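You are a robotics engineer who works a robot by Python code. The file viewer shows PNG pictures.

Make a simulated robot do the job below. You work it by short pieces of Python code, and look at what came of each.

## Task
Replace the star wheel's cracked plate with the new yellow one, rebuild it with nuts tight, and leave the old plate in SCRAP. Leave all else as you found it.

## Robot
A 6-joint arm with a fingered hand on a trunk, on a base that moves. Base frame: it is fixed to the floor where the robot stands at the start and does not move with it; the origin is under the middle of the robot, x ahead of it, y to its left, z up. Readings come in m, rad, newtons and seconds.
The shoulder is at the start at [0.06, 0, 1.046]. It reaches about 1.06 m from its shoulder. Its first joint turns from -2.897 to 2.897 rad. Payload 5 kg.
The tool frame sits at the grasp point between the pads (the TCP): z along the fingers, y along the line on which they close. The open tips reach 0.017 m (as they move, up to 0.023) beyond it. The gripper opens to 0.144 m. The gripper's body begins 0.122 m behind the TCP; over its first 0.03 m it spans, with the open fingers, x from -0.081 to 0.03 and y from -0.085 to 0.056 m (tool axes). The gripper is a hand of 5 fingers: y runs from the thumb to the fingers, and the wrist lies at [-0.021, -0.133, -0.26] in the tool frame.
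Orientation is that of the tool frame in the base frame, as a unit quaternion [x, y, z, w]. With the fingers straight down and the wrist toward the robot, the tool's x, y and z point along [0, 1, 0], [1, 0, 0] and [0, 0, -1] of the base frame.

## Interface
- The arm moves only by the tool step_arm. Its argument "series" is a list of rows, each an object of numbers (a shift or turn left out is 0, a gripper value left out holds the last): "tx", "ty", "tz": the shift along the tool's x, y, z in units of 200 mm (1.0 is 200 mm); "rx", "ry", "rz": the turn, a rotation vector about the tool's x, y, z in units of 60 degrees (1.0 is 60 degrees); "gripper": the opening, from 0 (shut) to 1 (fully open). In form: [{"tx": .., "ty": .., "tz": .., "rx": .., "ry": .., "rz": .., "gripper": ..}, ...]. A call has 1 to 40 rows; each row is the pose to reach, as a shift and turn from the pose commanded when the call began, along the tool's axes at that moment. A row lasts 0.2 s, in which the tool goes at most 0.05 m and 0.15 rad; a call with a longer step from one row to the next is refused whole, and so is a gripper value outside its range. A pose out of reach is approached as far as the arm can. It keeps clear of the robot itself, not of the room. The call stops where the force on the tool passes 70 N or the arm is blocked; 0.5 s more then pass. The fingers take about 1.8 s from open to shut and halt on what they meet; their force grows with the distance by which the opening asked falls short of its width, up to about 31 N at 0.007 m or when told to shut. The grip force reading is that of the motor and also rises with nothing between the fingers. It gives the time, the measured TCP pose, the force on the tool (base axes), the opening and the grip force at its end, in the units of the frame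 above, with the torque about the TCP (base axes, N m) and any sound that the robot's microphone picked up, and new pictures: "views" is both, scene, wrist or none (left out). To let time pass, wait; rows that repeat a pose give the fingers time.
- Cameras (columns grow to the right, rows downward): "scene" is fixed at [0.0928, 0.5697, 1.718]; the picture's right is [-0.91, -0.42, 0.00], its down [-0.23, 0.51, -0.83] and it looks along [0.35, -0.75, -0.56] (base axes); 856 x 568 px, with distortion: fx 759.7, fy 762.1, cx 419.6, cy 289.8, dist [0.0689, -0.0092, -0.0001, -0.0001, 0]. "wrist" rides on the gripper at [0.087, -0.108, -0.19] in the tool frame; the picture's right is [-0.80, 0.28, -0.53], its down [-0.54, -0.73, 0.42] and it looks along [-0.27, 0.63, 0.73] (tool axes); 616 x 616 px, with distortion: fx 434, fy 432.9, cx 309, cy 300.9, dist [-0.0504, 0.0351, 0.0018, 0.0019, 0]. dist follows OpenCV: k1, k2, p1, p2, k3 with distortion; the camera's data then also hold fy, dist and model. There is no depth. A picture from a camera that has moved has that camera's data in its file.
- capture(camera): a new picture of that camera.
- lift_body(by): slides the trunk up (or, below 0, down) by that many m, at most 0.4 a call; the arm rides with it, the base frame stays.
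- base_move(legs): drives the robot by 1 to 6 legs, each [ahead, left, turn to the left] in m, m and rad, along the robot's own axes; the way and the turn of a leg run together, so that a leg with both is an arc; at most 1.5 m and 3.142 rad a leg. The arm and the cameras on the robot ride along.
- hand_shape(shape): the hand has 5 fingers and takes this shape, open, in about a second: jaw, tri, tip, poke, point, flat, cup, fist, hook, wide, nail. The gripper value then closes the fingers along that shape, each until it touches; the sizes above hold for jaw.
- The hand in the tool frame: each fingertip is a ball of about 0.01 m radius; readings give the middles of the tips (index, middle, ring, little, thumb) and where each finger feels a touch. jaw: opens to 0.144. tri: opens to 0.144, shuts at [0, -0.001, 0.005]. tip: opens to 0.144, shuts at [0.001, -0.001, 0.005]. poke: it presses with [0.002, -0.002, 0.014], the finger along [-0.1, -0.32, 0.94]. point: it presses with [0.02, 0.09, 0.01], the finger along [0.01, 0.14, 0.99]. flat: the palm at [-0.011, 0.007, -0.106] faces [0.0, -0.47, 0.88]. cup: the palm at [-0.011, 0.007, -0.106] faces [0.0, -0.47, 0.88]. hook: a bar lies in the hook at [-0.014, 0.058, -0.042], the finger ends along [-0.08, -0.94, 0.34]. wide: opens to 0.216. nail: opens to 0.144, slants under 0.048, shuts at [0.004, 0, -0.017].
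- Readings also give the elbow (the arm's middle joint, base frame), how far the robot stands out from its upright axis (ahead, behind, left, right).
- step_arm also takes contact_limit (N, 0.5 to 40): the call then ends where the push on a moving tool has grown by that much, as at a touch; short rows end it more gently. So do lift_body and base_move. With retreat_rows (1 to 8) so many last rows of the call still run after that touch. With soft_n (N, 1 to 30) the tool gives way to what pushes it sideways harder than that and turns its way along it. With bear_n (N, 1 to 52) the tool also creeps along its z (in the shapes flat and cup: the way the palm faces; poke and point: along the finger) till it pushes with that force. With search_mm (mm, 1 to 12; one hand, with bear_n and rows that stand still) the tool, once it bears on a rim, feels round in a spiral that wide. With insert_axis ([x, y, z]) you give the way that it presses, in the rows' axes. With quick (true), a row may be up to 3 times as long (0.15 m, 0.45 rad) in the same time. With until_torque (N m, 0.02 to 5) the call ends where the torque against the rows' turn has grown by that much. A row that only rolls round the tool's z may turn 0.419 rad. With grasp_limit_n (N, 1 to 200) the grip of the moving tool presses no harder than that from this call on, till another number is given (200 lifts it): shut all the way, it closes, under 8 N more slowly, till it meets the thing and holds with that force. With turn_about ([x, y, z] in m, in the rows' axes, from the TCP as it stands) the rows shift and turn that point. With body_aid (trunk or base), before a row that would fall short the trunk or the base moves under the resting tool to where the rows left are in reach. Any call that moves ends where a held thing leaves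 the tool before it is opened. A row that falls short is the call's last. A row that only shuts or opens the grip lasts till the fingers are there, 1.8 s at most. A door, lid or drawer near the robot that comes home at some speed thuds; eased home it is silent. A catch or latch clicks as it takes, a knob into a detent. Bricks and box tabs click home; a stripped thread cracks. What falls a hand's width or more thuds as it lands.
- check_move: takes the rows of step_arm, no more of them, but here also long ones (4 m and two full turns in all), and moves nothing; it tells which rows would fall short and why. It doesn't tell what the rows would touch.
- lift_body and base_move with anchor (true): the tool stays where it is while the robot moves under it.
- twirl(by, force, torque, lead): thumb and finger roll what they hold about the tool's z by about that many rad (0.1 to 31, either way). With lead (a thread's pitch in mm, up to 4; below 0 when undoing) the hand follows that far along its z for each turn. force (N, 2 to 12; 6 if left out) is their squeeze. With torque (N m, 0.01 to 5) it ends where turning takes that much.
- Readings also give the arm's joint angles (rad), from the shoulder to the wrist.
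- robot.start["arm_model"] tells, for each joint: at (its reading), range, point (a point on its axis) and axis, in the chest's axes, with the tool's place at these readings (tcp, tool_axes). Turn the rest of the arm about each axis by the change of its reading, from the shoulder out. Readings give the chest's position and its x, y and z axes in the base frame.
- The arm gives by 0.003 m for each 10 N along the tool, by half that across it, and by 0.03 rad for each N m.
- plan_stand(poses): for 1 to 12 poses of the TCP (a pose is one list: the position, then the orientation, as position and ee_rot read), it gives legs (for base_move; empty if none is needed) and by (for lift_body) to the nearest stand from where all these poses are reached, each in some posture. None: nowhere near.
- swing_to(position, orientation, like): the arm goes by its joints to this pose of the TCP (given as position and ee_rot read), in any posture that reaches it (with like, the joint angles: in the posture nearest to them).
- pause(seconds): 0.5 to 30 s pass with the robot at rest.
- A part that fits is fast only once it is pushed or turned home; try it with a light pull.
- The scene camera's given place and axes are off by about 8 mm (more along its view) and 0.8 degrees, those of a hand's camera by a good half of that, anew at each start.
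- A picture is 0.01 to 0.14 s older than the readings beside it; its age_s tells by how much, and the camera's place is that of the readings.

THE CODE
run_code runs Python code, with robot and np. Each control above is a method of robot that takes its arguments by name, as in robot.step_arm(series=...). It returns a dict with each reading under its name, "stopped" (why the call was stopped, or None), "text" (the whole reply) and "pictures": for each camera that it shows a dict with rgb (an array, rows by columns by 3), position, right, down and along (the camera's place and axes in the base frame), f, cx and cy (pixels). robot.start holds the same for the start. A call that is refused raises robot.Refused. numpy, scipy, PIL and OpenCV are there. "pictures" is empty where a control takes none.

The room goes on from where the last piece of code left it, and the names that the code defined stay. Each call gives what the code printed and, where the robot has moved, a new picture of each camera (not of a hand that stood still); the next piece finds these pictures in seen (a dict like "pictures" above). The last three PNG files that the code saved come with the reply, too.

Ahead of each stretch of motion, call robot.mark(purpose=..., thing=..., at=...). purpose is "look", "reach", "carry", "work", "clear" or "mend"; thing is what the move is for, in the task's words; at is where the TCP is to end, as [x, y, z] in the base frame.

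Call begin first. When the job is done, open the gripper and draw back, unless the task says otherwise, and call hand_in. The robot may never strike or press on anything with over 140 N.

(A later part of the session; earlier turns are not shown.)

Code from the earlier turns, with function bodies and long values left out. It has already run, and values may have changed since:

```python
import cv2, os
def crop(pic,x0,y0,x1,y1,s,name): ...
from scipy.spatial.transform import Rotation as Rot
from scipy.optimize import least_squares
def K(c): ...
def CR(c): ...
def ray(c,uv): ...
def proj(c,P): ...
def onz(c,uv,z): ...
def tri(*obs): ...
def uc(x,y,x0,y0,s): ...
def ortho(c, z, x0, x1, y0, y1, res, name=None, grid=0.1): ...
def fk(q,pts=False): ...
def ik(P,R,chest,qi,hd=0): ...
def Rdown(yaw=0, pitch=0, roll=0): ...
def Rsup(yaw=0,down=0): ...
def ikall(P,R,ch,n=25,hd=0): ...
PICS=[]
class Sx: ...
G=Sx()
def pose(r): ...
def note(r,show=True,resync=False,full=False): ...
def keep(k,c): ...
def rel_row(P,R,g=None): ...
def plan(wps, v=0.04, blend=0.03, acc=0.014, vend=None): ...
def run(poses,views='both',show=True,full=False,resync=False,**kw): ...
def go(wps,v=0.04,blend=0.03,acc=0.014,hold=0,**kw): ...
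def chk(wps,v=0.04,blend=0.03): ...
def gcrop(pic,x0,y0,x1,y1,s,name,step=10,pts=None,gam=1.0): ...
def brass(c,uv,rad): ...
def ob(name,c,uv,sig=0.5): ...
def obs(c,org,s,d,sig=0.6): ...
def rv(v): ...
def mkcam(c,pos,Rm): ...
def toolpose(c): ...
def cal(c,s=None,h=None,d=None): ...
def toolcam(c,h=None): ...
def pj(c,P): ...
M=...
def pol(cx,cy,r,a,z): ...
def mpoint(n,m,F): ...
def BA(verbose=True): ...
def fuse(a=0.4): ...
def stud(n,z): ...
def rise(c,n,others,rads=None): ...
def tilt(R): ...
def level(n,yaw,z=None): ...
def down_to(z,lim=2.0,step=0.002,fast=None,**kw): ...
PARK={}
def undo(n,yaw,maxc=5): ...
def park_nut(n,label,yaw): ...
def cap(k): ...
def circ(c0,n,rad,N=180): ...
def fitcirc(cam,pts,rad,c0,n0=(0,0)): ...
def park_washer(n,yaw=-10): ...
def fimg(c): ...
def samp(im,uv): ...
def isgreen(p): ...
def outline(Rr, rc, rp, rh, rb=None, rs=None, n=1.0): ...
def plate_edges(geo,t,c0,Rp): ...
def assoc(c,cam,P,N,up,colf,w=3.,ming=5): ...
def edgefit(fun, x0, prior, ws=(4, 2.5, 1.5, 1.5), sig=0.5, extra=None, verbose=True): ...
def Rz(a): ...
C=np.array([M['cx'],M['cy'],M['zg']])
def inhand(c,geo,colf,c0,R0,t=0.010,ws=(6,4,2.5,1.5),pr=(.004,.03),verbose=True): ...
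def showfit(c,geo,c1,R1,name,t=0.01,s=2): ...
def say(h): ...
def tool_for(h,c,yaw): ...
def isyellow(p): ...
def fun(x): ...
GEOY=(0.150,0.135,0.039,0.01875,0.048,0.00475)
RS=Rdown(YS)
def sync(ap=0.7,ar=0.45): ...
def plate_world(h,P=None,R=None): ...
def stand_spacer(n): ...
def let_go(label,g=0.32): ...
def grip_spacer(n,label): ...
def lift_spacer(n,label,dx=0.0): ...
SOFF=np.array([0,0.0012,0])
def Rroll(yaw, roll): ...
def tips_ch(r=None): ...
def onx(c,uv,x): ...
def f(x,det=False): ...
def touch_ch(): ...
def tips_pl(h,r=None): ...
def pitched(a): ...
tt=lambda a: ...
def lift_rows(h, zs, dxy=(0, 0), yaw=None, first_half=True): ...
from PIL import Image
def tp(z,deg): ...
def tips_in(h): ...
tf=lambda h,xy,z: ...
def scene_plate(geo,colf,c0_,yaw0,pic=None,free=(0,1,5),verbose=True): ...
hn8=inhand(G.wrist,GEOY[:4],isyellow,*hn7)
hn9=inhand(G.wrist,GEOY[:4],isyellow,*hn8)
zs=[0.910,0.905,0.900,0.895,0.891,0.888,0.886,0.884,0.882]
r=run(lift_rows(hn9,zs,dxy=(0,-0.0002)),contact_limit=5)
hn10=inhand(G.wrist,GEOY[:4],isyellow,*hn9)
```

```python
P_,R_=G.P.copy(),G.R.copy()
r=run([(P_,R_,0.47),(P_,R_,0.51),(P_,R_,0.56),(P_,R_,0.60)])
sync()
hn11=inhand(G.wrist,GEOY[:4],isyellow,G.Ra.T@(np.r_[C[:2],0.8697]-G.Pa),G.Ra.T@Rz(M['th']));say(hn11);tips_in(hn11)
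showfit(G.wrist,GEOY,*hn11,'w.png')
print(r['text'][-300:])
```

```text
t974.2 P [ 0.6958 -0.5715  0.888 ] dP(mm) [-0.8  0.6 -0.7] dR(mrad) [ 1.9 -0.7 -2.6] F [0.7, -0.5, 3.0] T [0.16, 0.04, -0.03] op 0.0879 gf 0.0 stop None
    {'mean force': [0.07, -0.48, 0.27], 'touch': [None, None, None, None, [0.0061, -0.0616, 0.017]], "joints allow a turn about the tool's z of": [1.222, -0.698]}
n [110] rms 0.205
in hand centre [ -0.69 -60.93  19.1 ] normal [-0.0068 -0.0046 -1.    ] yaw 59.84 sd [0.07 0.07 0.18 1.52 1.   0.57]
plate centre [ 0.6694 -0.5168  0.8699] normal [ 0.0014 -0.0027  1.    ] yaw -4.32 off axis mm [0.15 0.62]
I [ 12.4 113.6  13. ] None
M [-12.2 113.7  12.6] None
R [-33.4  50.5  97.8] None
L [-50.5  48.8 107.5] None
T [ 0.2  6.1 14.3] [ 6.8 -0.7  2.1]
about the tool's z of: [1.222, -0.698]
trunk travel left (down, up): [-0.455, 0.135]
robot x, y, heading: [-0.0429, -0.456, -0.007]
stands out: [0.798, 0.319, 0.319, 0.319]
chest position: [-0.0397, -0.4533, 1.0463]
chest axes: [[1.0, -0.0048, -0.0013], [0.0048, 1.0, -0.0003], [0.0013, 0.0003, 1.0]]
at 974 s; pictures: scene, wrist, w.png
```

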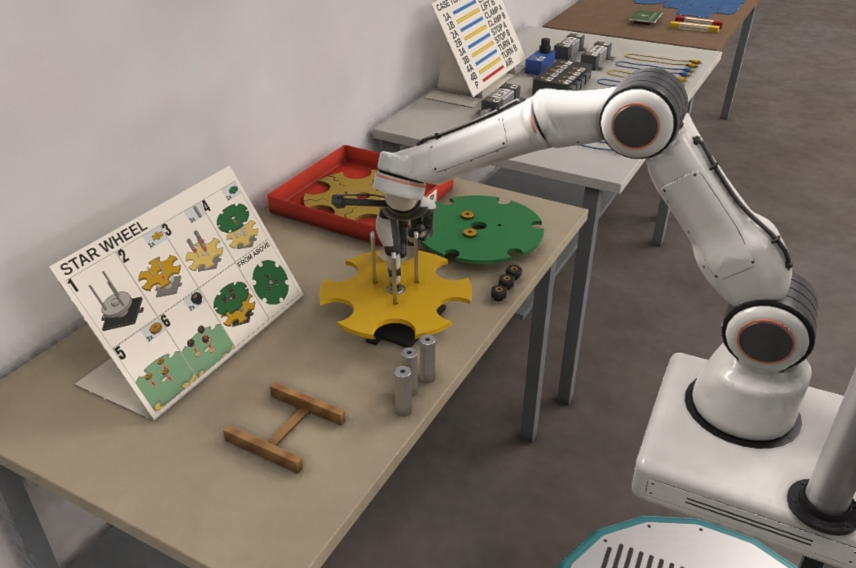

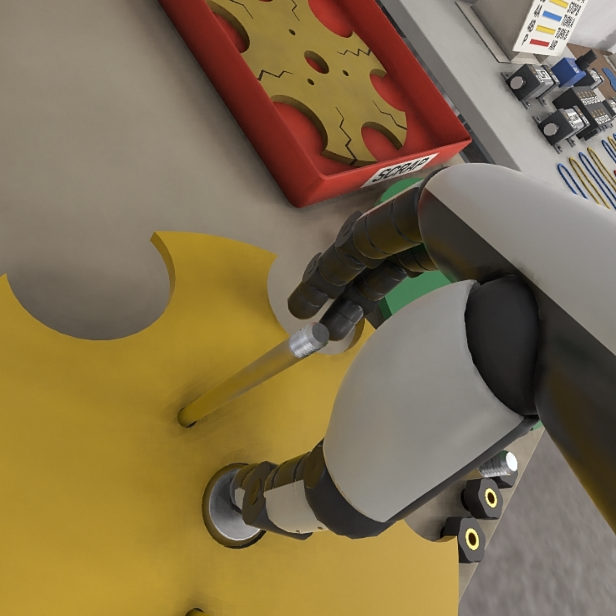

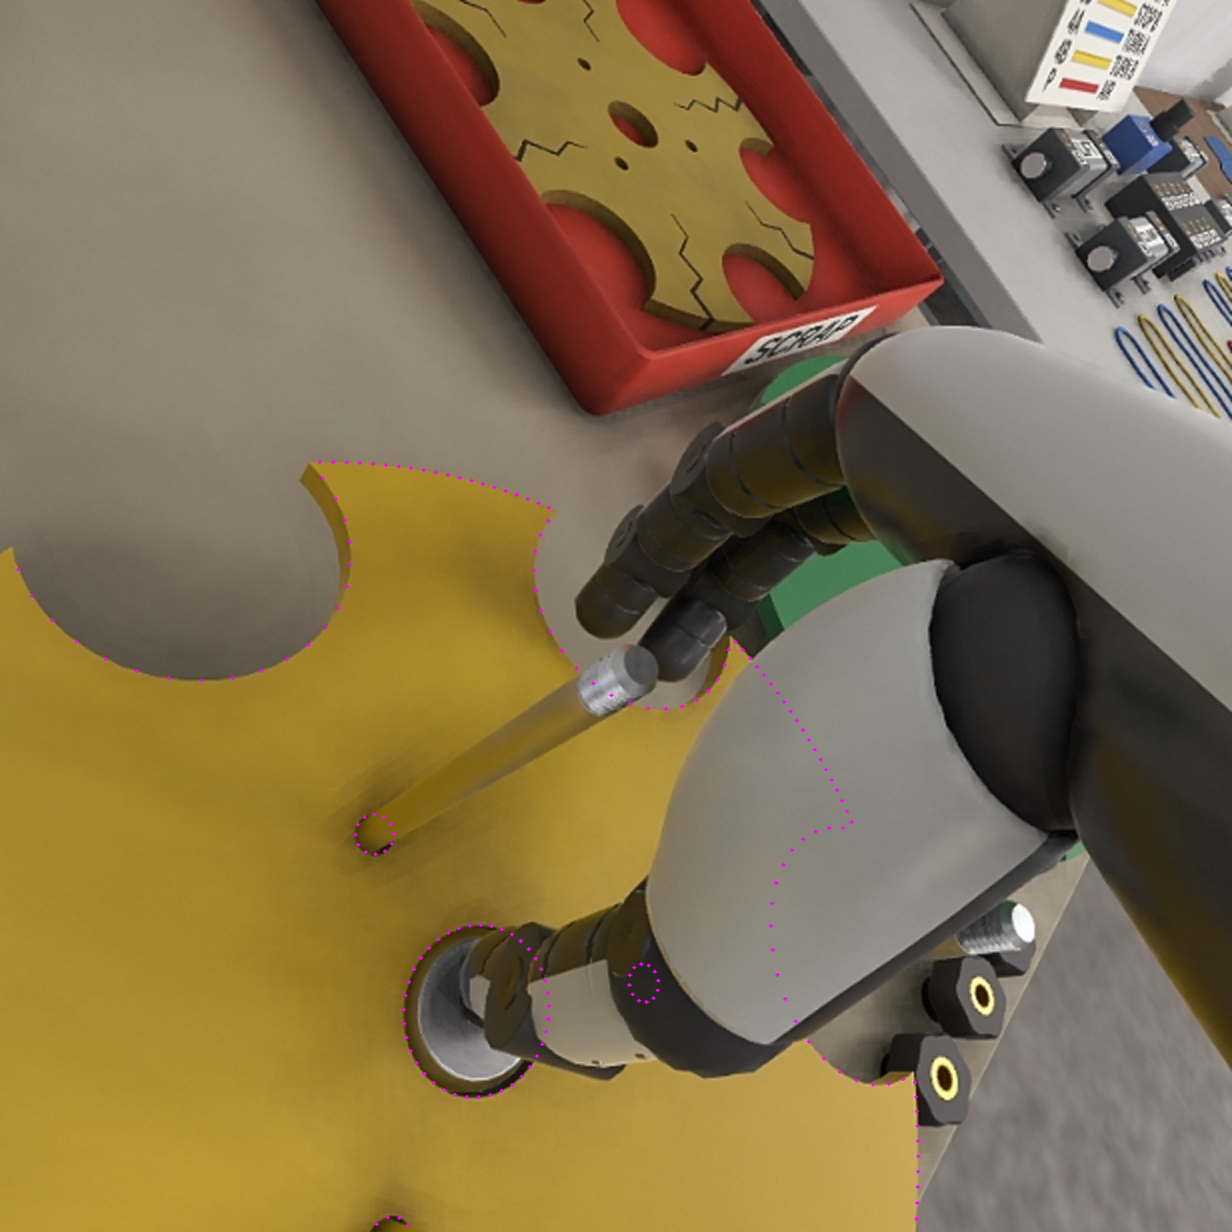

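```python
def cyl_edges(cam,top,ax,rad,L,rh=0.0047,n=48,ns=24,hole=True):
    # ax points up along the axis. returns points and outward image-normal helper points
    ax=ax/np.linalg.norm(ax);v=cam['position']-top;vp=v-(v@ax)*ax;d=np.linalg.norm(vp);e1=vp/d;e2=np.cross(ax,e1)
    a0=np.arccos(min(1,rad/d));t=np.linspace(-np.pi,np.pi,n,endpoint=False)
    rr=lambda t:np.outer(np.cos(t),e1)+np.outer(np.sin(t),e2);tt=lambda t:np.outer(-np.sin(t),e1)+np.outer(np.cos(t),e2)
    P=[top+rad*rr(t)];T=[tt(t)];K=[np.zeros(n)]
    if hole: t2=t[::2];P.append(top+rh*rr(t2));T.append(tt(t2));K.append(np.ones(len(t2)))
    if ns:
        for sg in(1,-1):
            h=np.linspace(0.04,0.97,ns)*L;P.append(top+rad*rr(np.array([sg*a0]))-np.outer(h,ax));T.append(np.tile(ax,(ns,1)));K.append(np.full(ns,2))
    tb=np.linspace(-a0,a0,n//2)*0.95;P.append(top-L*ax+rad*rr(tb));T.append(tt(tb));K.append(np.full(len(tb),3))
    return np.concatenate(P),np.concatenate(T),np.concatenate(K)
def assoc2(c,cam,P,T,w,mask=None,ming=5):
    u=pj(cam,P);d=pj(cam,P+1e-4*T)-u;d/=np.linalg.norm(d,axis=1)[:,None]+1e-12;nn=np.c_[d[:,1],-d[:,0]]
    H,Wd=c['rgb'].shape[:2];ok=(u[:,0]>6)&(u[:,0]<Wd-6)&(u[:,1]>6)&(u[:,1]<H-6)
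    if mask is not None: ok&=mask(u)
    s=np.arange(-w-1,w+1.01,.25);im=fimg(c)
    pr=sum(samp(im,u[:,None]+s[None,:,None]*nn[:,None]+k*d[:,None]) for k in(-1,0,1))/3
    g=np.linalg.norm(pr[:,4:]-pr[:,:-4],axis=2);sc=s[2:-2];j=np.clip(g.argmax(1),1,len(sc)-2);i=np.arange(len(P))
    a,b,cc=g[i,j-1],g[i,j],g[i,j+1];ok&=(b>ming)&(b>=a)&(b>=cc)
    off=sc[j]+.25*np.clip(.5*(a-cc)/(a-2*b+cc-1e-9),-1,1);q=u+off[:,None]*nn
    return np.where(ok)[0],q[ok],nn[ok],np.clip(b[ok]/20,.4,1)
def cylfit(views,top0,ax0,rad,L,prior=(.002,.002,.002,.03,.03),ws=(4,2.5,1.5,1.5),verbose=True,**kw):
    # views: list of (pic,cam,mask) in one common frame
    x=np.zeros(5);prior=np.array(prior);mod=lambda x:(top0+x[:3],rv(np.r_[x[3:],0])@ax0)
    for w in ws:
        A=[assoc2(c,cam,*cyl_edges(cam,*mod(x),rad,L,**kw)[:2],w,m) for c,cam,m in views]
        def f(x):
            r=np.concatenate([((pj(cam,cyl_edges(cam,*mod(x),rad,L,**kw)[0][a[0]])-a[1])*a[2]).sum(1)*a[3]/0.5 for (c,cam,m),a in zip(views,A)])
            return np.r_[np.sign(r)*np.sqrt(np.log1p(r*r)),x/prior]
        so=least_squares(f,x,x_scale=prior,max_nfev=25);x=so.x
    sd=np.sqrt(np.diag(np.linalg.inv(so.jac.T@so.jac)));t_,a_=mod(x)
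    if verbose: print('n',[len(a[0]) for a in A],'rms',np.round(np.sqrt(np.mean(so.fun**2))*.5,3),'top',np.round(t_*1e3,2),'axis',np.round(a_,4),'bottom',np.round((t_-L*a_)*1e3,2),'sd',np.round(sd*1e3,2))
    return t_,a_
old=[p for p in PICS if p['cam']=='wrist' and abs(p['P'][2]-1.087)<0.003 and abs(p['tips'][0][1]-0.018)<0.004]
print([p['id'] for p in old])
p=old[-1];cam=toolcam(p)
P_,_,_=cyl_edges(cam,np.array([0,0,-0.004]),np.array([0,0,-1.]),0.014,0.09)
gcrop(p,200,310,380,490,6,'w.png',pts=pj(cam,P_))
```

```text
[81, 91, 101]
at 974 s; pictures: w.png
```

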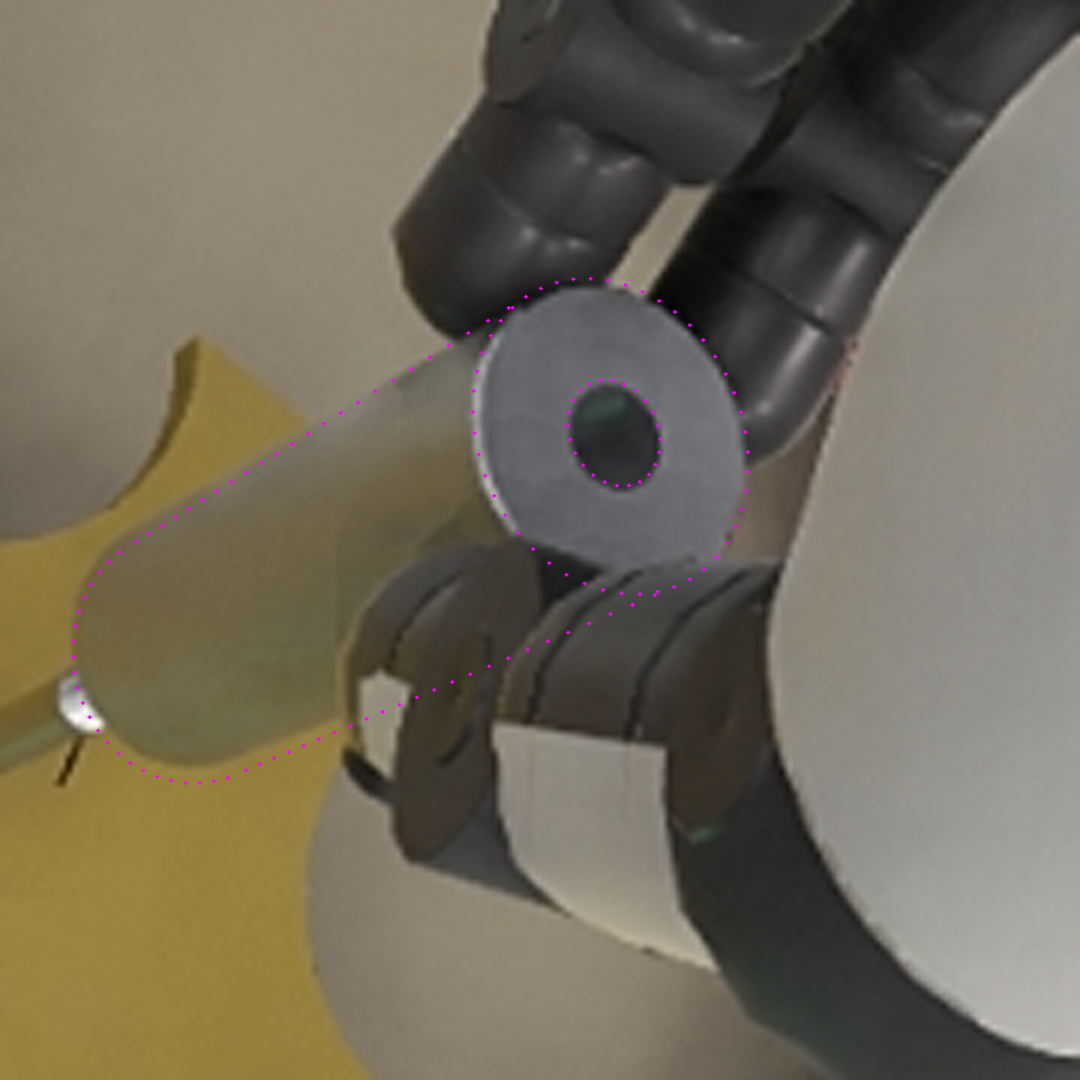

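```python
def inpoly(poly):
    poly=np.array(poly,np.float32)
    return lambda u:np.array([cv2.pointPolygonTest(poly,(float(a),float(b)),False)<0 for a,b in u])
TH_SP=inpoly([(254,440),(255,412),(266,399),(287,396),(330,400),(380,400),(380,490),(280,490)])
for p in old:
    cam=toolcam(p)
    t_,a_=cylfit([(p,cam,TH_SP)],np.array([0,0,-0.0035]),np.array([0,0,-1.]),0.0138,0.0895,prior=(.002,.002,.0005,.03,.03))
    print('   world bottom',np.round((toolpose(p)[0]+toolpose(p)[1]@(t_-0.0895*a_)),4))
P_,_,_=cyl_edges(cam,t_,a_,0.0138,0.0895)
gcrop(p,200,310,380,490,6,'w.png',pts=pj(cam,P_))
print([stud(n,0.985) for n in('nL','nR','nB')])
# parked spacers in the newest scene picture and in the wrist pictures taken over the new plate
sc=cap('scene');wv=[p for p in PICS if p['cam']=='wrist' and abs(p['P'][1]+0.2107)<0.002][:2]
SPW={}
for k in('sL','sR','sB'):
    t0=np.r_[PARK[k][:2],0.8895]
    t_,a_=cylfit([(sc,cal(sc),None)],t0,np.array([0,0,1.]),0.0138,0.0895,prior=(.002,.002,.0001,.0005,.0005),ws=(2.5,1.5,1.5));SPW[k]=t_
gcrop(sc,380,325,450,425,10,'s.png',pts=pj(cal(sc),np.concatenate([cyl_edges(cal(sc),SPW[k],np.array([0,0,1.]),0.0138,0.0895,n=24,ns=10)[0] for k in SPW])))
```

```text
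n [107] rms 0.327 top [ 0.36  1.41 -3.82] axis [ 0.0053  0.0086 -0.9999] bottom [-0.11  0.64 85.67] sd [0.19 0.27 0.41 2.12 2.08]
   world bottom [ 0.6477 -0.4736  1.0005]
n [112] rms 0.267 top [ 0.42 -0.45 -3.8 ] axis [ 0.0087  0.0026 -1.    ] bottom [-0.36 -0.69 85.69] sd [0.18 0.26 0.39 1.98 1.49]
   world bottom [ 0.6421 -0.5564  1.002 ]
n [112] rms 0.266 top [-0.34 -0.17 -3.51] axis [-0.0156 -0.016  -0.9998] bottom [ 1.05  1.27 85.97] sd [0.19 0.27 0.4  1.98 1.69]
   world bottom [ 0.7178 -0.5201  1.0021]
[array([ 0.6482, -0.4743,  0.985 ]), array([ 0.6425, -0.5572,  0.985 ]), array([ 0.7171, -0.5207,  0.985 ])]
n [130] rms 0.273 top [ 536.18 -282.77  889.5 ] axis [-0. -0.  1.] bottom [ 536.18 -282.77  800.  ] sd [0.16 0.22 0.1  0.5  0.5 ]
n [102] rms 0.288 top [ 547.96 -331.85  889.5 ] axis [-0.  0.  1.] bottom [ 547.96 -331.85  800.  ] sd [0.2  0.26 0.1  0.5  0.5 ]
n [134] rms 0.254 top [ 534.91 -377.39  889.5 ] axis [-0.0001  0.      1.    ] bottom [ 534.92 -377.39  800.  ] sd [0.15 0.24 0.1  0.5  0.5 ]
at 974 s; pictures: w.png, s.png
```

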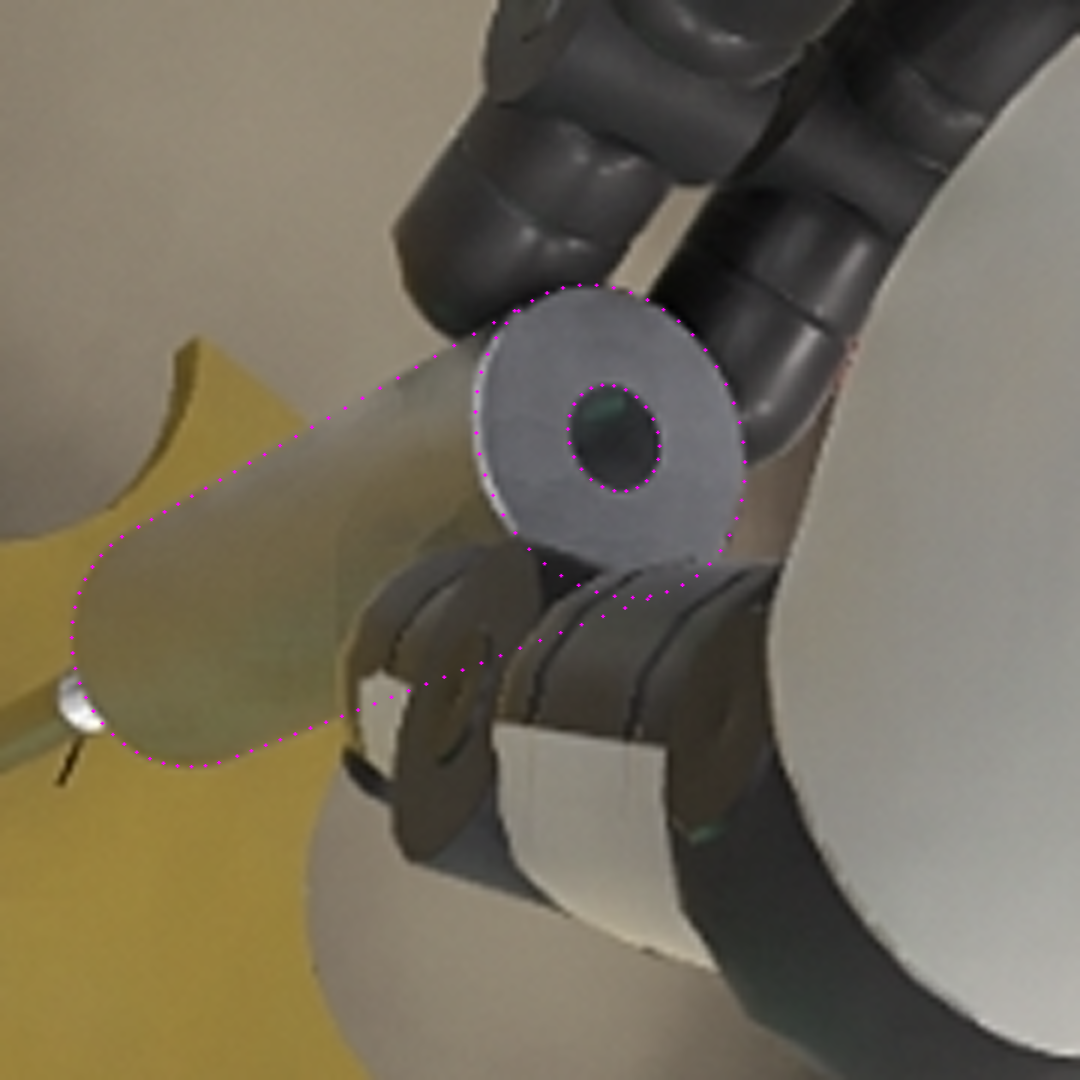

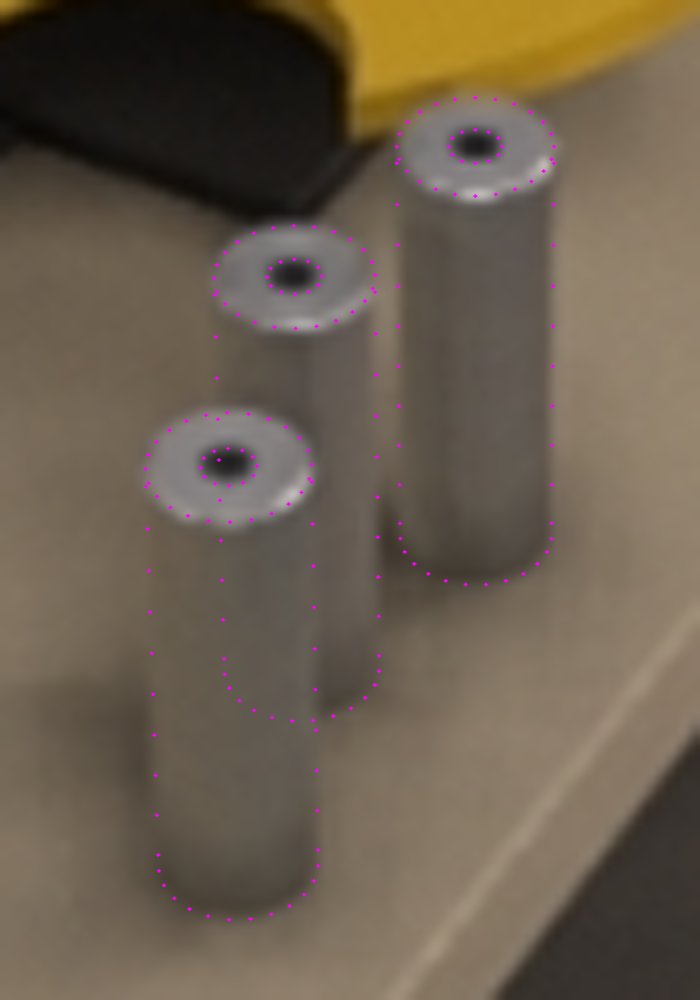

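```python
def fetch_spacer(k,label,zc=1.025):
    P=np.r_[(SPW[k][:2]+PARK[k][:2]+(RS@SOFF)[:2]*0)/2,0.8855]-RS@np.array([0,0.0004,0])
    robot.mark(purpose='reach',thing=label,at=[float(v) for v in P])
    P0=G.P.copy()
    r=go([(np.r_[P0[:2],zc-0.02],G.R,G.g),(np.r_[P0[:2],zc+0.01],G.R,G.g),(np.r_[P[:2],zc],RS,0.32),(P+[0,0,0.035],RS,0.32)],v=0.045,blend=0.05);sync()
    if r['stopped']: return r
    t_,a_=cylfit([(G.wrist,toolcam(G.wrist),None)],G.Ra.T@(np.r_[SPW[k][:2],0.8895]-G.Pa),G.Ra.T@np.array([0,0,1.]),0.0138,0.0895,prior=(.002,.002,.0006,.003,.003))
    d=G.Ra@(t_-np.array([0,0.0004,-0.004]));print('move',np.round(d*1e3,1))
    if np.linalg.norm(d[:2])>0.005: return r
    r=go([(G.P+d*[1,1,0.5],RS),(G.P+d,RS)],v=0.02,contact_limit=4,views=None);sync()
    if not r['stopped']: r=run([(G.P,G.R,0.0)]*2,grasp_limit_n=9);sync()
    return r
r=fetch_spacer('sB','first spacer')
hs=cylfit([(G.wrist,toolcam(G.wrist),TH_SP)],np.array([0,0,-0.004]),np.array([0,0,-1.]),0.0138,0.0895,prior=(.002,.002,.0005,.01,.01))
```

```text
t978.2 P [ 0.5341 -0.376   0.9205] dP(mm) [-0.2  1.  -0. ] dR(mrad) [-0.8  4.4  0.8] F [0.5, 0.4, -0.4] T [0.0, 0.01, 0.01] op 0.0478 gf 0.1 stop None
    {"joints allow a turn about the tool's z of": [3.491, -0.175]}
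n [119] rms 0.328 top [-0.2   0.83 30.55] axis [-0.0004 -0.0031 -1.    ] bottom [ -0.17   1.11 120.05] sd [0.18 0.25 0.48 1.81 2.03]
move [  0.2  -0.3 -34.6]
t980.0 P [ 0.5338 -0.3774  0.8853] dP(mm) [-0.4 -0.4 -0.6] dR(mrad) [-0.8  4.4  0.8] F [0.3, -0.7, 0.1] T [0.0, 0.03, -0.02] op 0.0478 gf 0.2 stop None
    {"joints allow a turn about the tool's z of": [3.316, -0.175]}
t981.9 P [ 0.5339 -0.3774  0.8858] dP(mm) [-0.  -0.1  0.3] dR(mrad) [-0.5  2.4 -2.4] F [-0.7, -0.7, 0.9] T [-0.02, -0.01, -0.03] op 0.0194 gf 6.1 stop None
    {'mean force': [0.19, -0.14, 0.08], 'touch': [[0.0066, 0.0106, 0.0065], [-0.0063, 0.0115, 0.0057], None, None, [-0.0021, -0.0132, 0.0043]], "joints allow a turn about the tool's z of": [3.316, -0.175]}
n [86] rms 0.317 top [ 0.12 -0.3  -4.1 ] axis [-0.01   -0.005  -0.9999] bottom [ 1.01  0.15 85.4 ] sd [0.2  0.28 0.42 3.27 3.31]
at 982 s; pictures: scene, wrist
```

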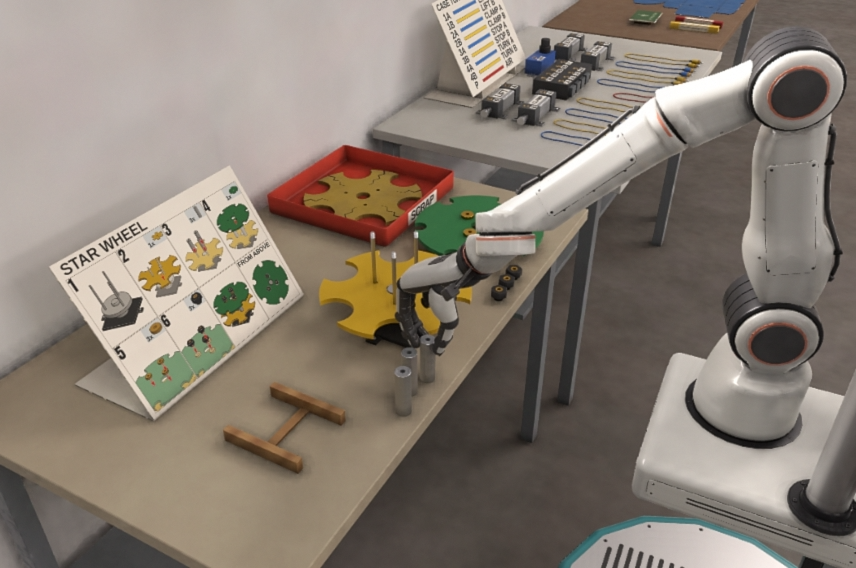

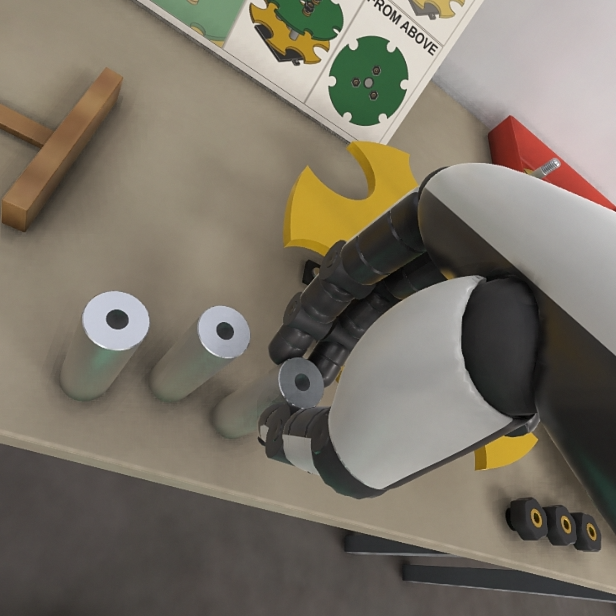

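```python
LS=0.0895
def over_stud(n,hs,label):
    bt=hs[0]-LS*hs[1];P=stud(n,0.990)-RS@bt
    robot.mark(purpose='carry',thing=label,at=[float(v) for v in P-[0,0,0.12]])
    P0=G.P.copy()
    r=go([(P0+[0,0,0.004],G.R),(P0+[0,0,0.11],RS),(np.r_[P0[:2]+0.3*(P-P0)[:2],1.095],RS),(P+[0,0,0.016],RS),(P,RS)],v=0.04,acc=0.009,blend=0.04);sync()
    return meas_spacer(n,hs)
def meas_spacer(n,hs):
    h=cylfit([(G.wrist,toolcam(G.wrist),TH_SP)],hs[0],hs[1],0.0138,LS,prior=(.002,.002,.0004,.03,.03))
    b=G.Pa+G.Ra@(h[0]-LS*h[1]);print('wrist: bottom off stud mm',np.round((b-stud(n,0.985))*1e3,2),'axis',G.Ra@h[1])
    t_,a_=cylfit([(G.scene,cal(G.scene),None)],G.Pa+G.Ra@h[0],G.Ra@h[1],0.0138,LS,prior=(.002,.002,.0002,.002,.002),ws=(2.5,1.5,1.5),verbose=False)
    print('scene: bottom off stud mm',np.round((t_-LS*a_-stud(n,0.985))*1e3,2))
    P_,_,_=cyl_edges(toolcam(G.wrist),*h,0.0138,LS)
    sp=np.concatenate([circ(stud(n,z),np.array([0,0,1.]),0.004,12) for z in(0.97,0.92,0.87)])
    gcrop(G.wrist,150,330,350,500,6,'w.png',pts=np.r_[pj(toolcam(G.wrist),P_),pj(cal(G.wrist),sp)])
    u=pj(cal(G.scene),stud(n,0.985))[0].astype(int)
    gcrop(G.scene,u[0]-30,u[1]-55,u[0]+30,u[1]+20,12,'s.png',pts=pj(cal(G.scene),np.r_[cyl_edges(cal(G.scene),t_,a_,0.0138,LS,n=24,ns=10)[0],[stud(n,0.985)]]))
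    return h,b
hs,b=over_stud('nB',hs,'first spacer')
```

```text
t985.4 P [ 0.7158 -0.5224  1.0747] dP(mm) [-0.9 -0.8 -0.7] dR(mrad) [ 0.  0. -2.] F [-0.4, -0.6, -2.4] T [0.01, 0.01, 0.0] op 0.0195 gf 8.8 stop None
    {'touch': [[0.0065, 0.0112, 0.0051], [-0.0073, 0.0119, 0.0049], None, None, [-0.001, -0.0132, 0.0035]], "joints allow a turn about the tool's z of": [1.396, -1.571]}
n [111] rms 0.293 top [ 0.03  0.45 -4.09] axis [-0.0065  0.0147 -0.9999] bottom [ 0.62 -0.86 85.4 ] sd [0.17 0.23 0.34 1.95 1.62]
wrist: bottom off stud mm [-1.19 -1.06  4.84] axis [ 0.013  -0.0098  0.9999]
scene: bottom off stud mm [-0.09 -2.9   4.89]
at 985 s; pictures: scene, wrist, w.png, s.png
```

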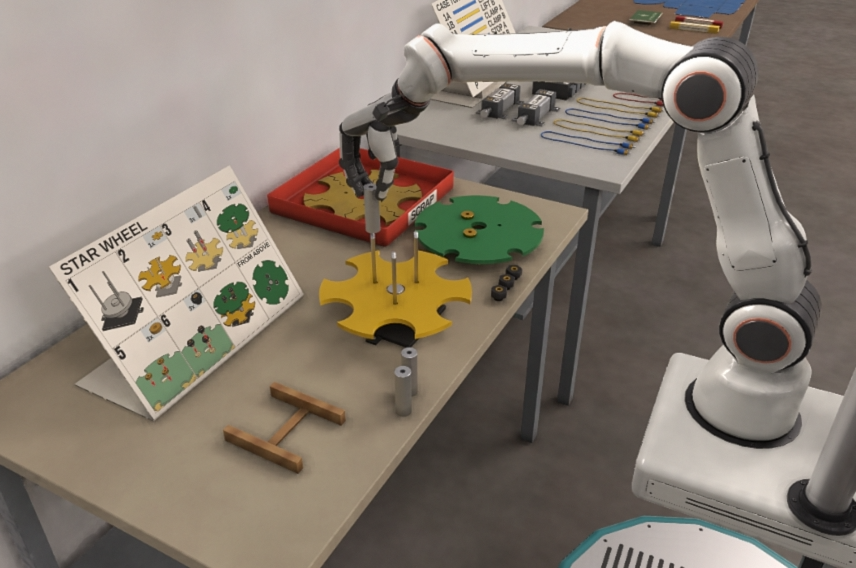

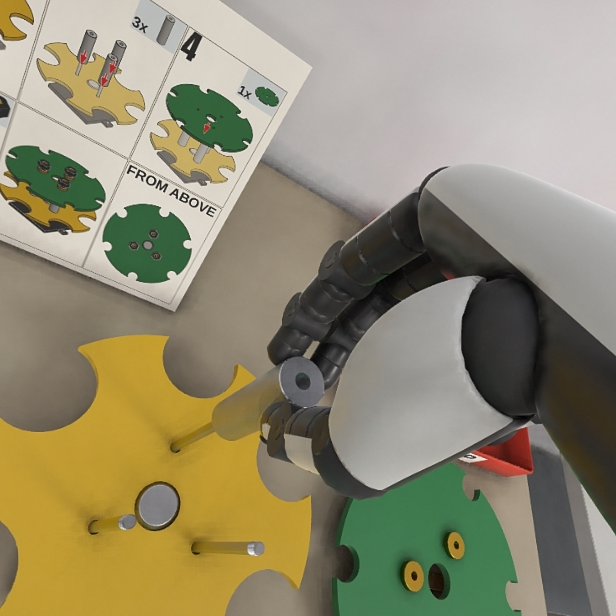

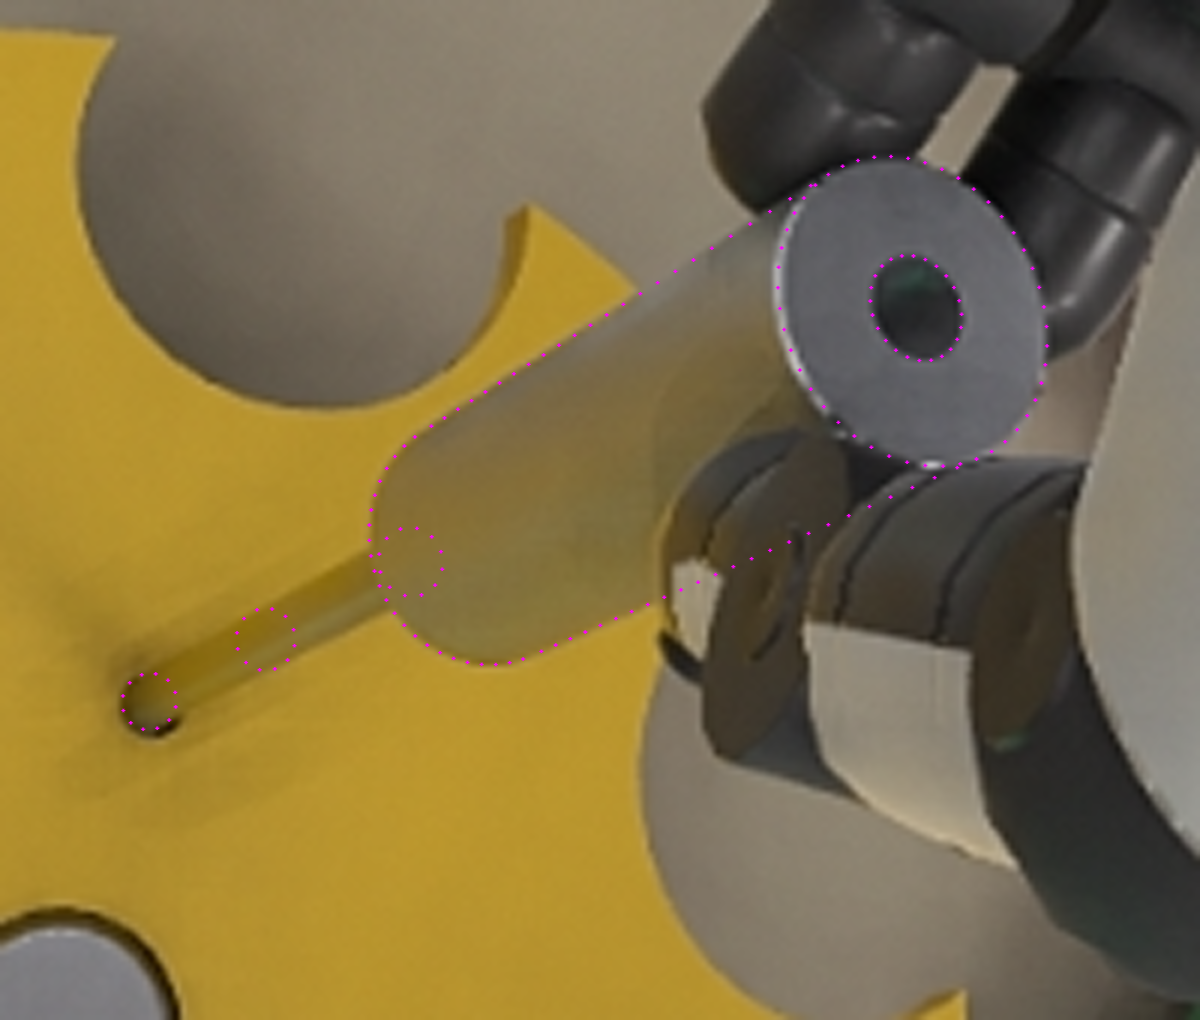

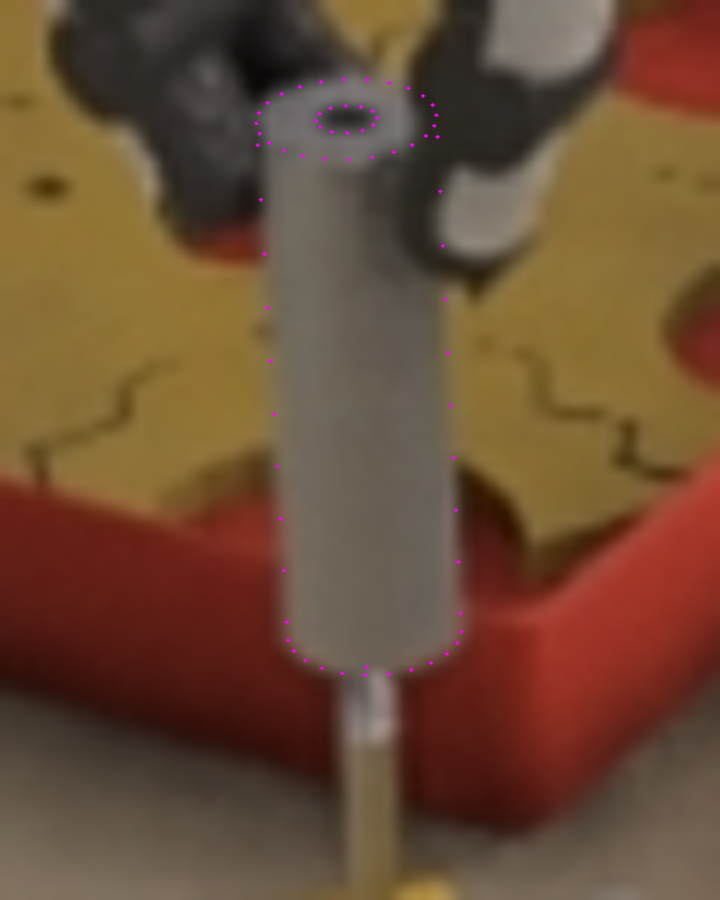

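```python
def wheel_pose(pic,ztop=0.8697,geo=None,colf=None,c0=None,yaw=None,verbose=True):
    # tool pose implied by the seated plate seen in the hand camera
    geo=GEOY[:4] if geo is None else geo;colf=isyellow if colf is None else colf
    P,R=toolpose(pic);cw=np.r_[C[:2],ztop] if c0 is None else c0;Rw=Rz(M['th'] if yaw is None else yaw)
    h=inhand(pic,geo,colf,R.T@(cw-P),R.T@Rw,ws=(4,2.5,1.5),pr=(.002,.005),verbose=False)
    if verbose: print('plate seen at',np.round((P+R@h[0]-cw)*1e3,2),'rot',np.round(Rot.from_matrix(R@h[1]@Rw.T).as_rotvec()*1e3,1))
    return h
h=wheel_pose(G.wrist)
cm=cal(G.wrist)
ims=[]
for n in('nL','nR'):
    u=pj(cm,stud(n,0.985))[0].astype(int)
    gcrop(G.wrist,u[0]-22,u[1]-15,u[0]+14,u[1]+15,18,'t.png',pts=pj(cm,circ(stud(n,0.985),np.array([0,0,1.]),0.0028,16)));ims.append(np.array(Image.open('t.png')))
Image.fromarray(np.hstack(ims)).save('w.png')
```

```text
plate seen at [-0.04 -0.59 -0.45] rot [ 2.2  0.8 -7.2]
at 985 s; pictures: t.png, w.png
```

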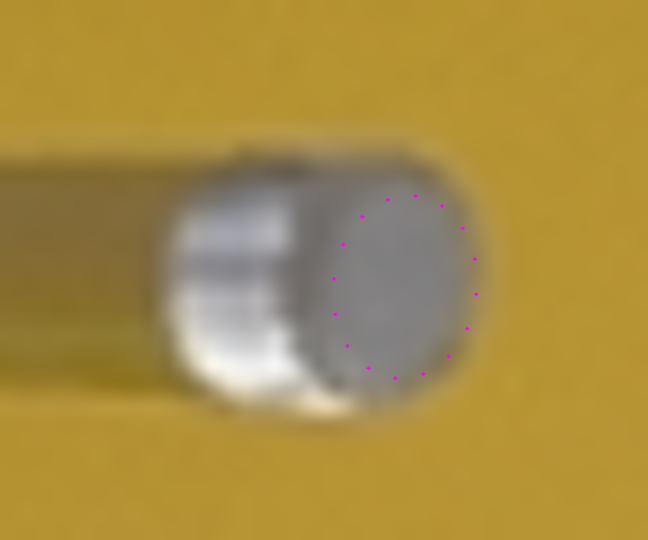

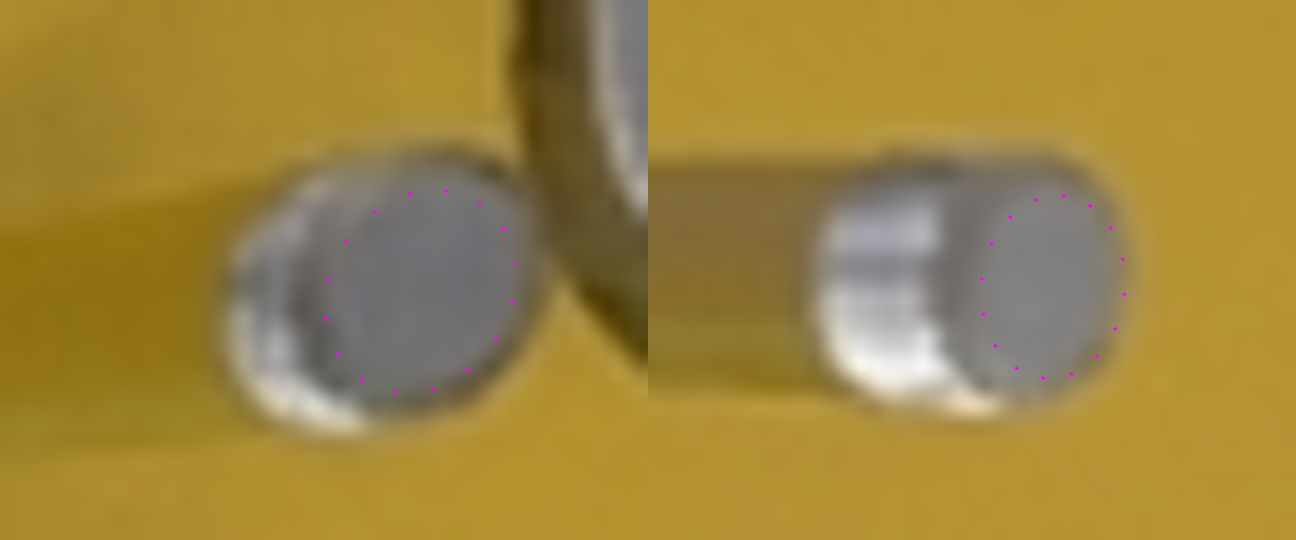

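```python
def thread_spacer(n,h,lim=2.5,bias=(0,0)):
    a=G.Ra@h[1];dR=rv(np.cross(a,[0,0,1.]));Rn=dR@G.Ra;bt=h[0]-LS*h[1]
    Pn=lambda z:stud(n,z)+[bias[0],bias[1],0]-Rn@bt+(G.P-G.Pa)*0.5
    Rc=dR@G.R
    zs=[0.9885,0.9865,0.9845,0.9825,0.980,0.976]+list(np.arange(0.971,0.8755,-0.005))+[0.873,0.8712,0.8697,0.8684,0.867,0.8655]
    r=run([(Pn(z),Rc) for z in zs],contact_limit=lim);sync()
    print('foot z',np.round((G.Pa+G.Ra@bt)[2],4));return r
r=thread_spacer('nB',hs,bias=(0,0.0002))
```

```text
t987.6 P [ 0.7167 -0.5191  1.0582] dP(mm) [0. 0. 0.] dR(mrad) [0. 0. 0.] F [-0.5, 0.3, -1.0] T [0.01, -0.01, 0.02] op 0.0196 gf 8.9 stop stopped in row 9: the force on the tool changed by as much as was asked; the commanded pose now lies on the row's line, as far along as the tool got
    {'touch': [[0.0073, 0.0111, 0.0056], [-0.0066, 0.0122, 0.0052], None, None, [-0.0003, -0.013, 0.0047]], "joints allow a turn about the tool's z of": [1.571, -1.571], 'stopped in row 9': "the force on the tool changed by as much as was asked; the commanded pose now lies on the row's line, as far along as the tool got"}
foot z 0.9735
at 988 s; pictures: scene, wrist
```

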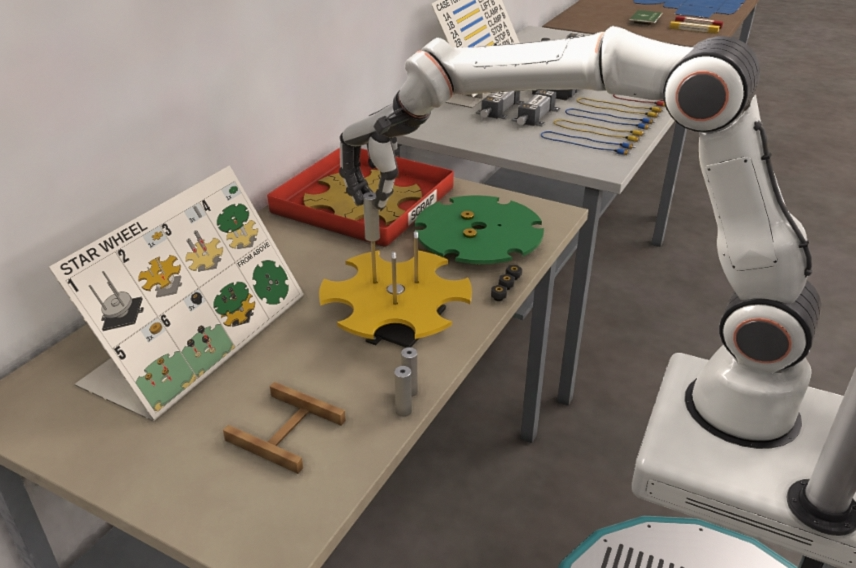

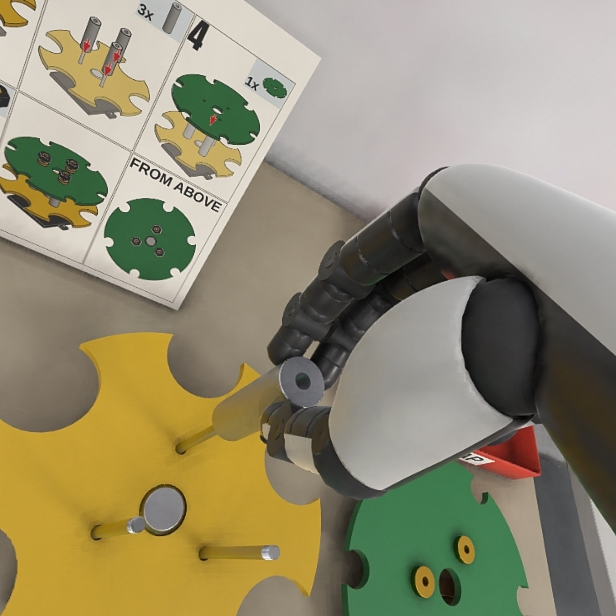

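```python
hs2,b=meas_spacer('nB',hs)
```

```text
n [113] rms 0.291 top [ 0.02  0.54 -4.07] axis [-0.0035  0.0172 -0.9998] bottom [ 0.33 -1.   85.42] sd [0.17 0.23 0.34 1.92 1.59]
wrist: bottom off stud mm [  0.37   1.09 -11.55] axis [-0.0024  0.0005  1.    ]
scene: bottom off stud mm [  0.78  -0.48 -11.53]
at 988 s; pictures: w.png, s.png
```

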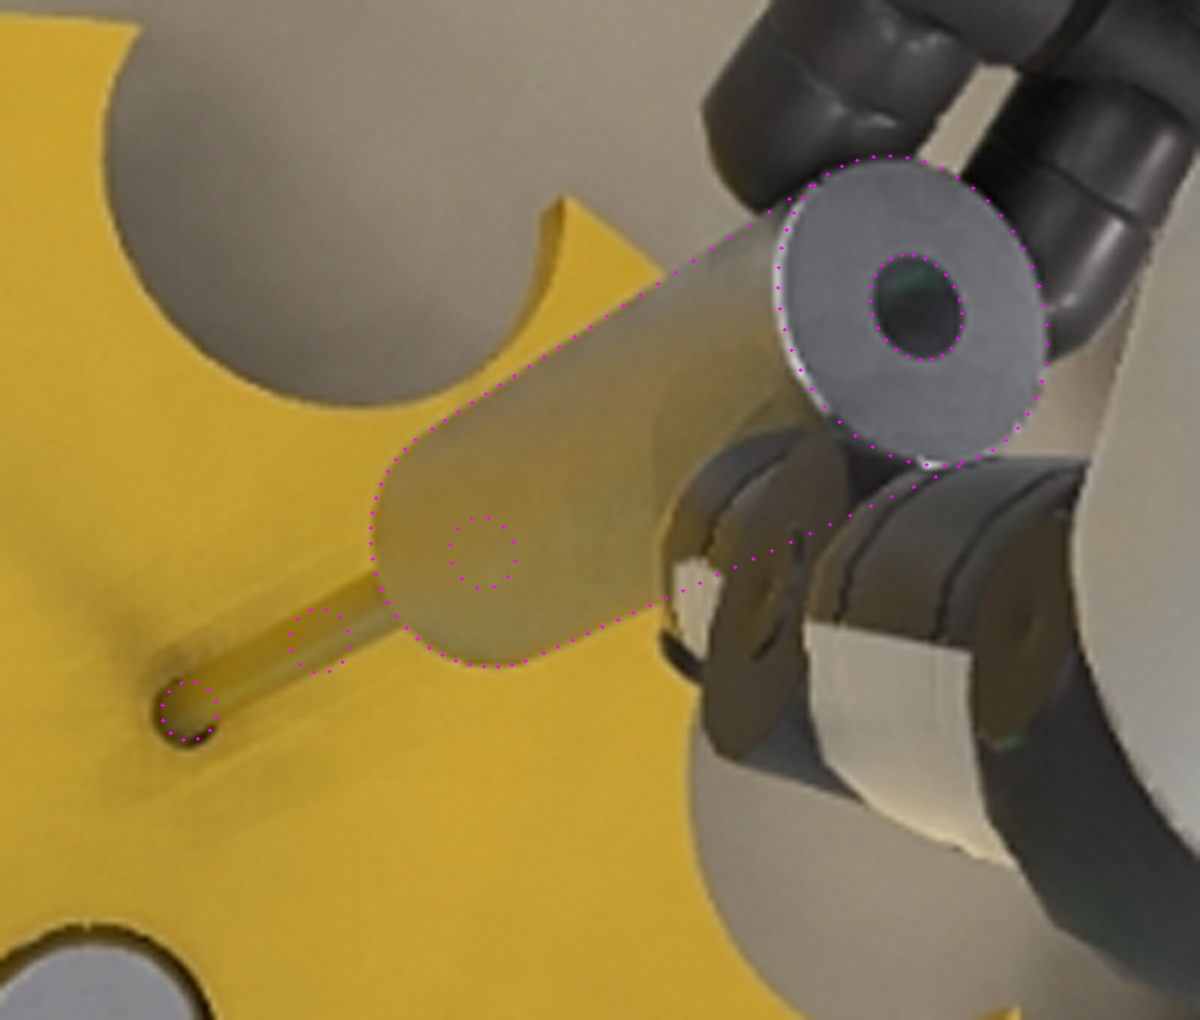

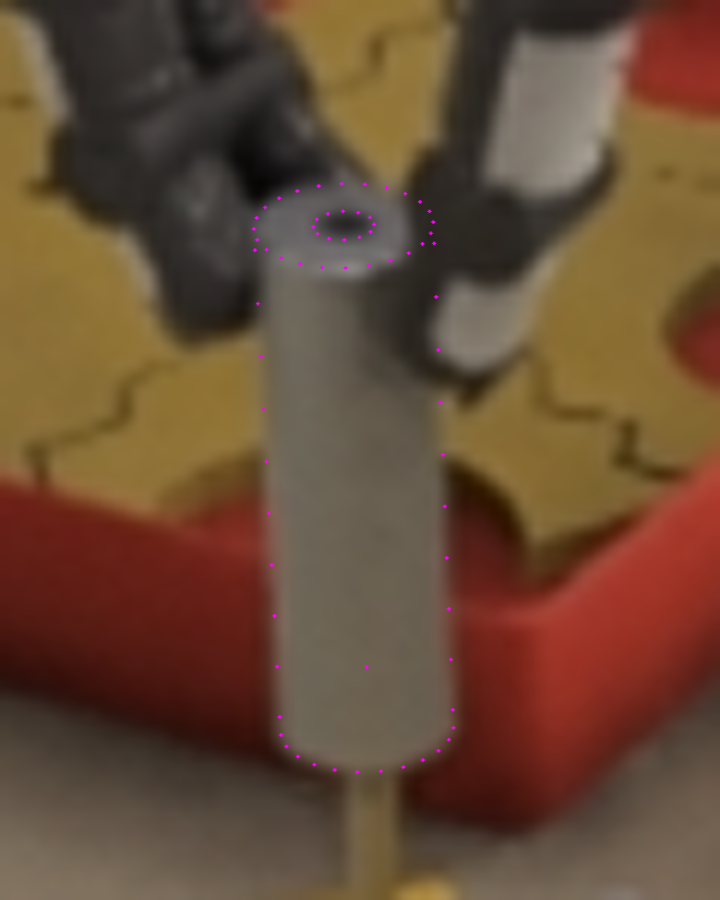

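```python
def slide_spacer(h,dxy=(0,0),lim=5):
    zf=(G.Pa+G.Ra@(h[0]-LS*h[1]))[2]
    zs=[zf-0.002]+list(np.arange(zf-0.006,0.8755,-0.005))+[0.873,0.8712,0.8697,0.8684,0.867]
    P_,R_=G.P.copy(),G.R.copy()
    r=run([(P_+[dxy[0],dxy[1],z-zf],R_) for z in zs],contact_limit=lim);sync()
    print('foot z',np.round((G.Pa+G.Ra@(h[0]-LS*h[1]))[2],4));return r
r=slide_spacer(hs2,(-0.0004,-0.0007))
```

```text
t993.5 P [ 0.7158 -0.5203  0.9547] dP(mm) [0. 0. 0.] dR(mrad) [0. 0. 0.] F [-0.9, 1.1, 1.0] T [0.04, -0.02, 0.01] op 0.0181 gf 8.6 stop stopped in row 25: the force on the tool changed by as much as was asked; the commanded pose now lies on the row's line, as far along as the tool got
    {'touch': [[0.0071, 0.0106, 0.0049], [-0.0071, 0.0128, 0.0048], None, None, [-0.0009, -0.0131, 0.0045]], "joints allow a turn about the tool's z of": [1.745, 0.0], 'stopped in row 25': "the force on the tool changed by as much as was asked; the commanded pose now lies on the row's line, as far along as the tool got"}
foot z 0.8693
at 993 s; pictures: scene, wrist
```

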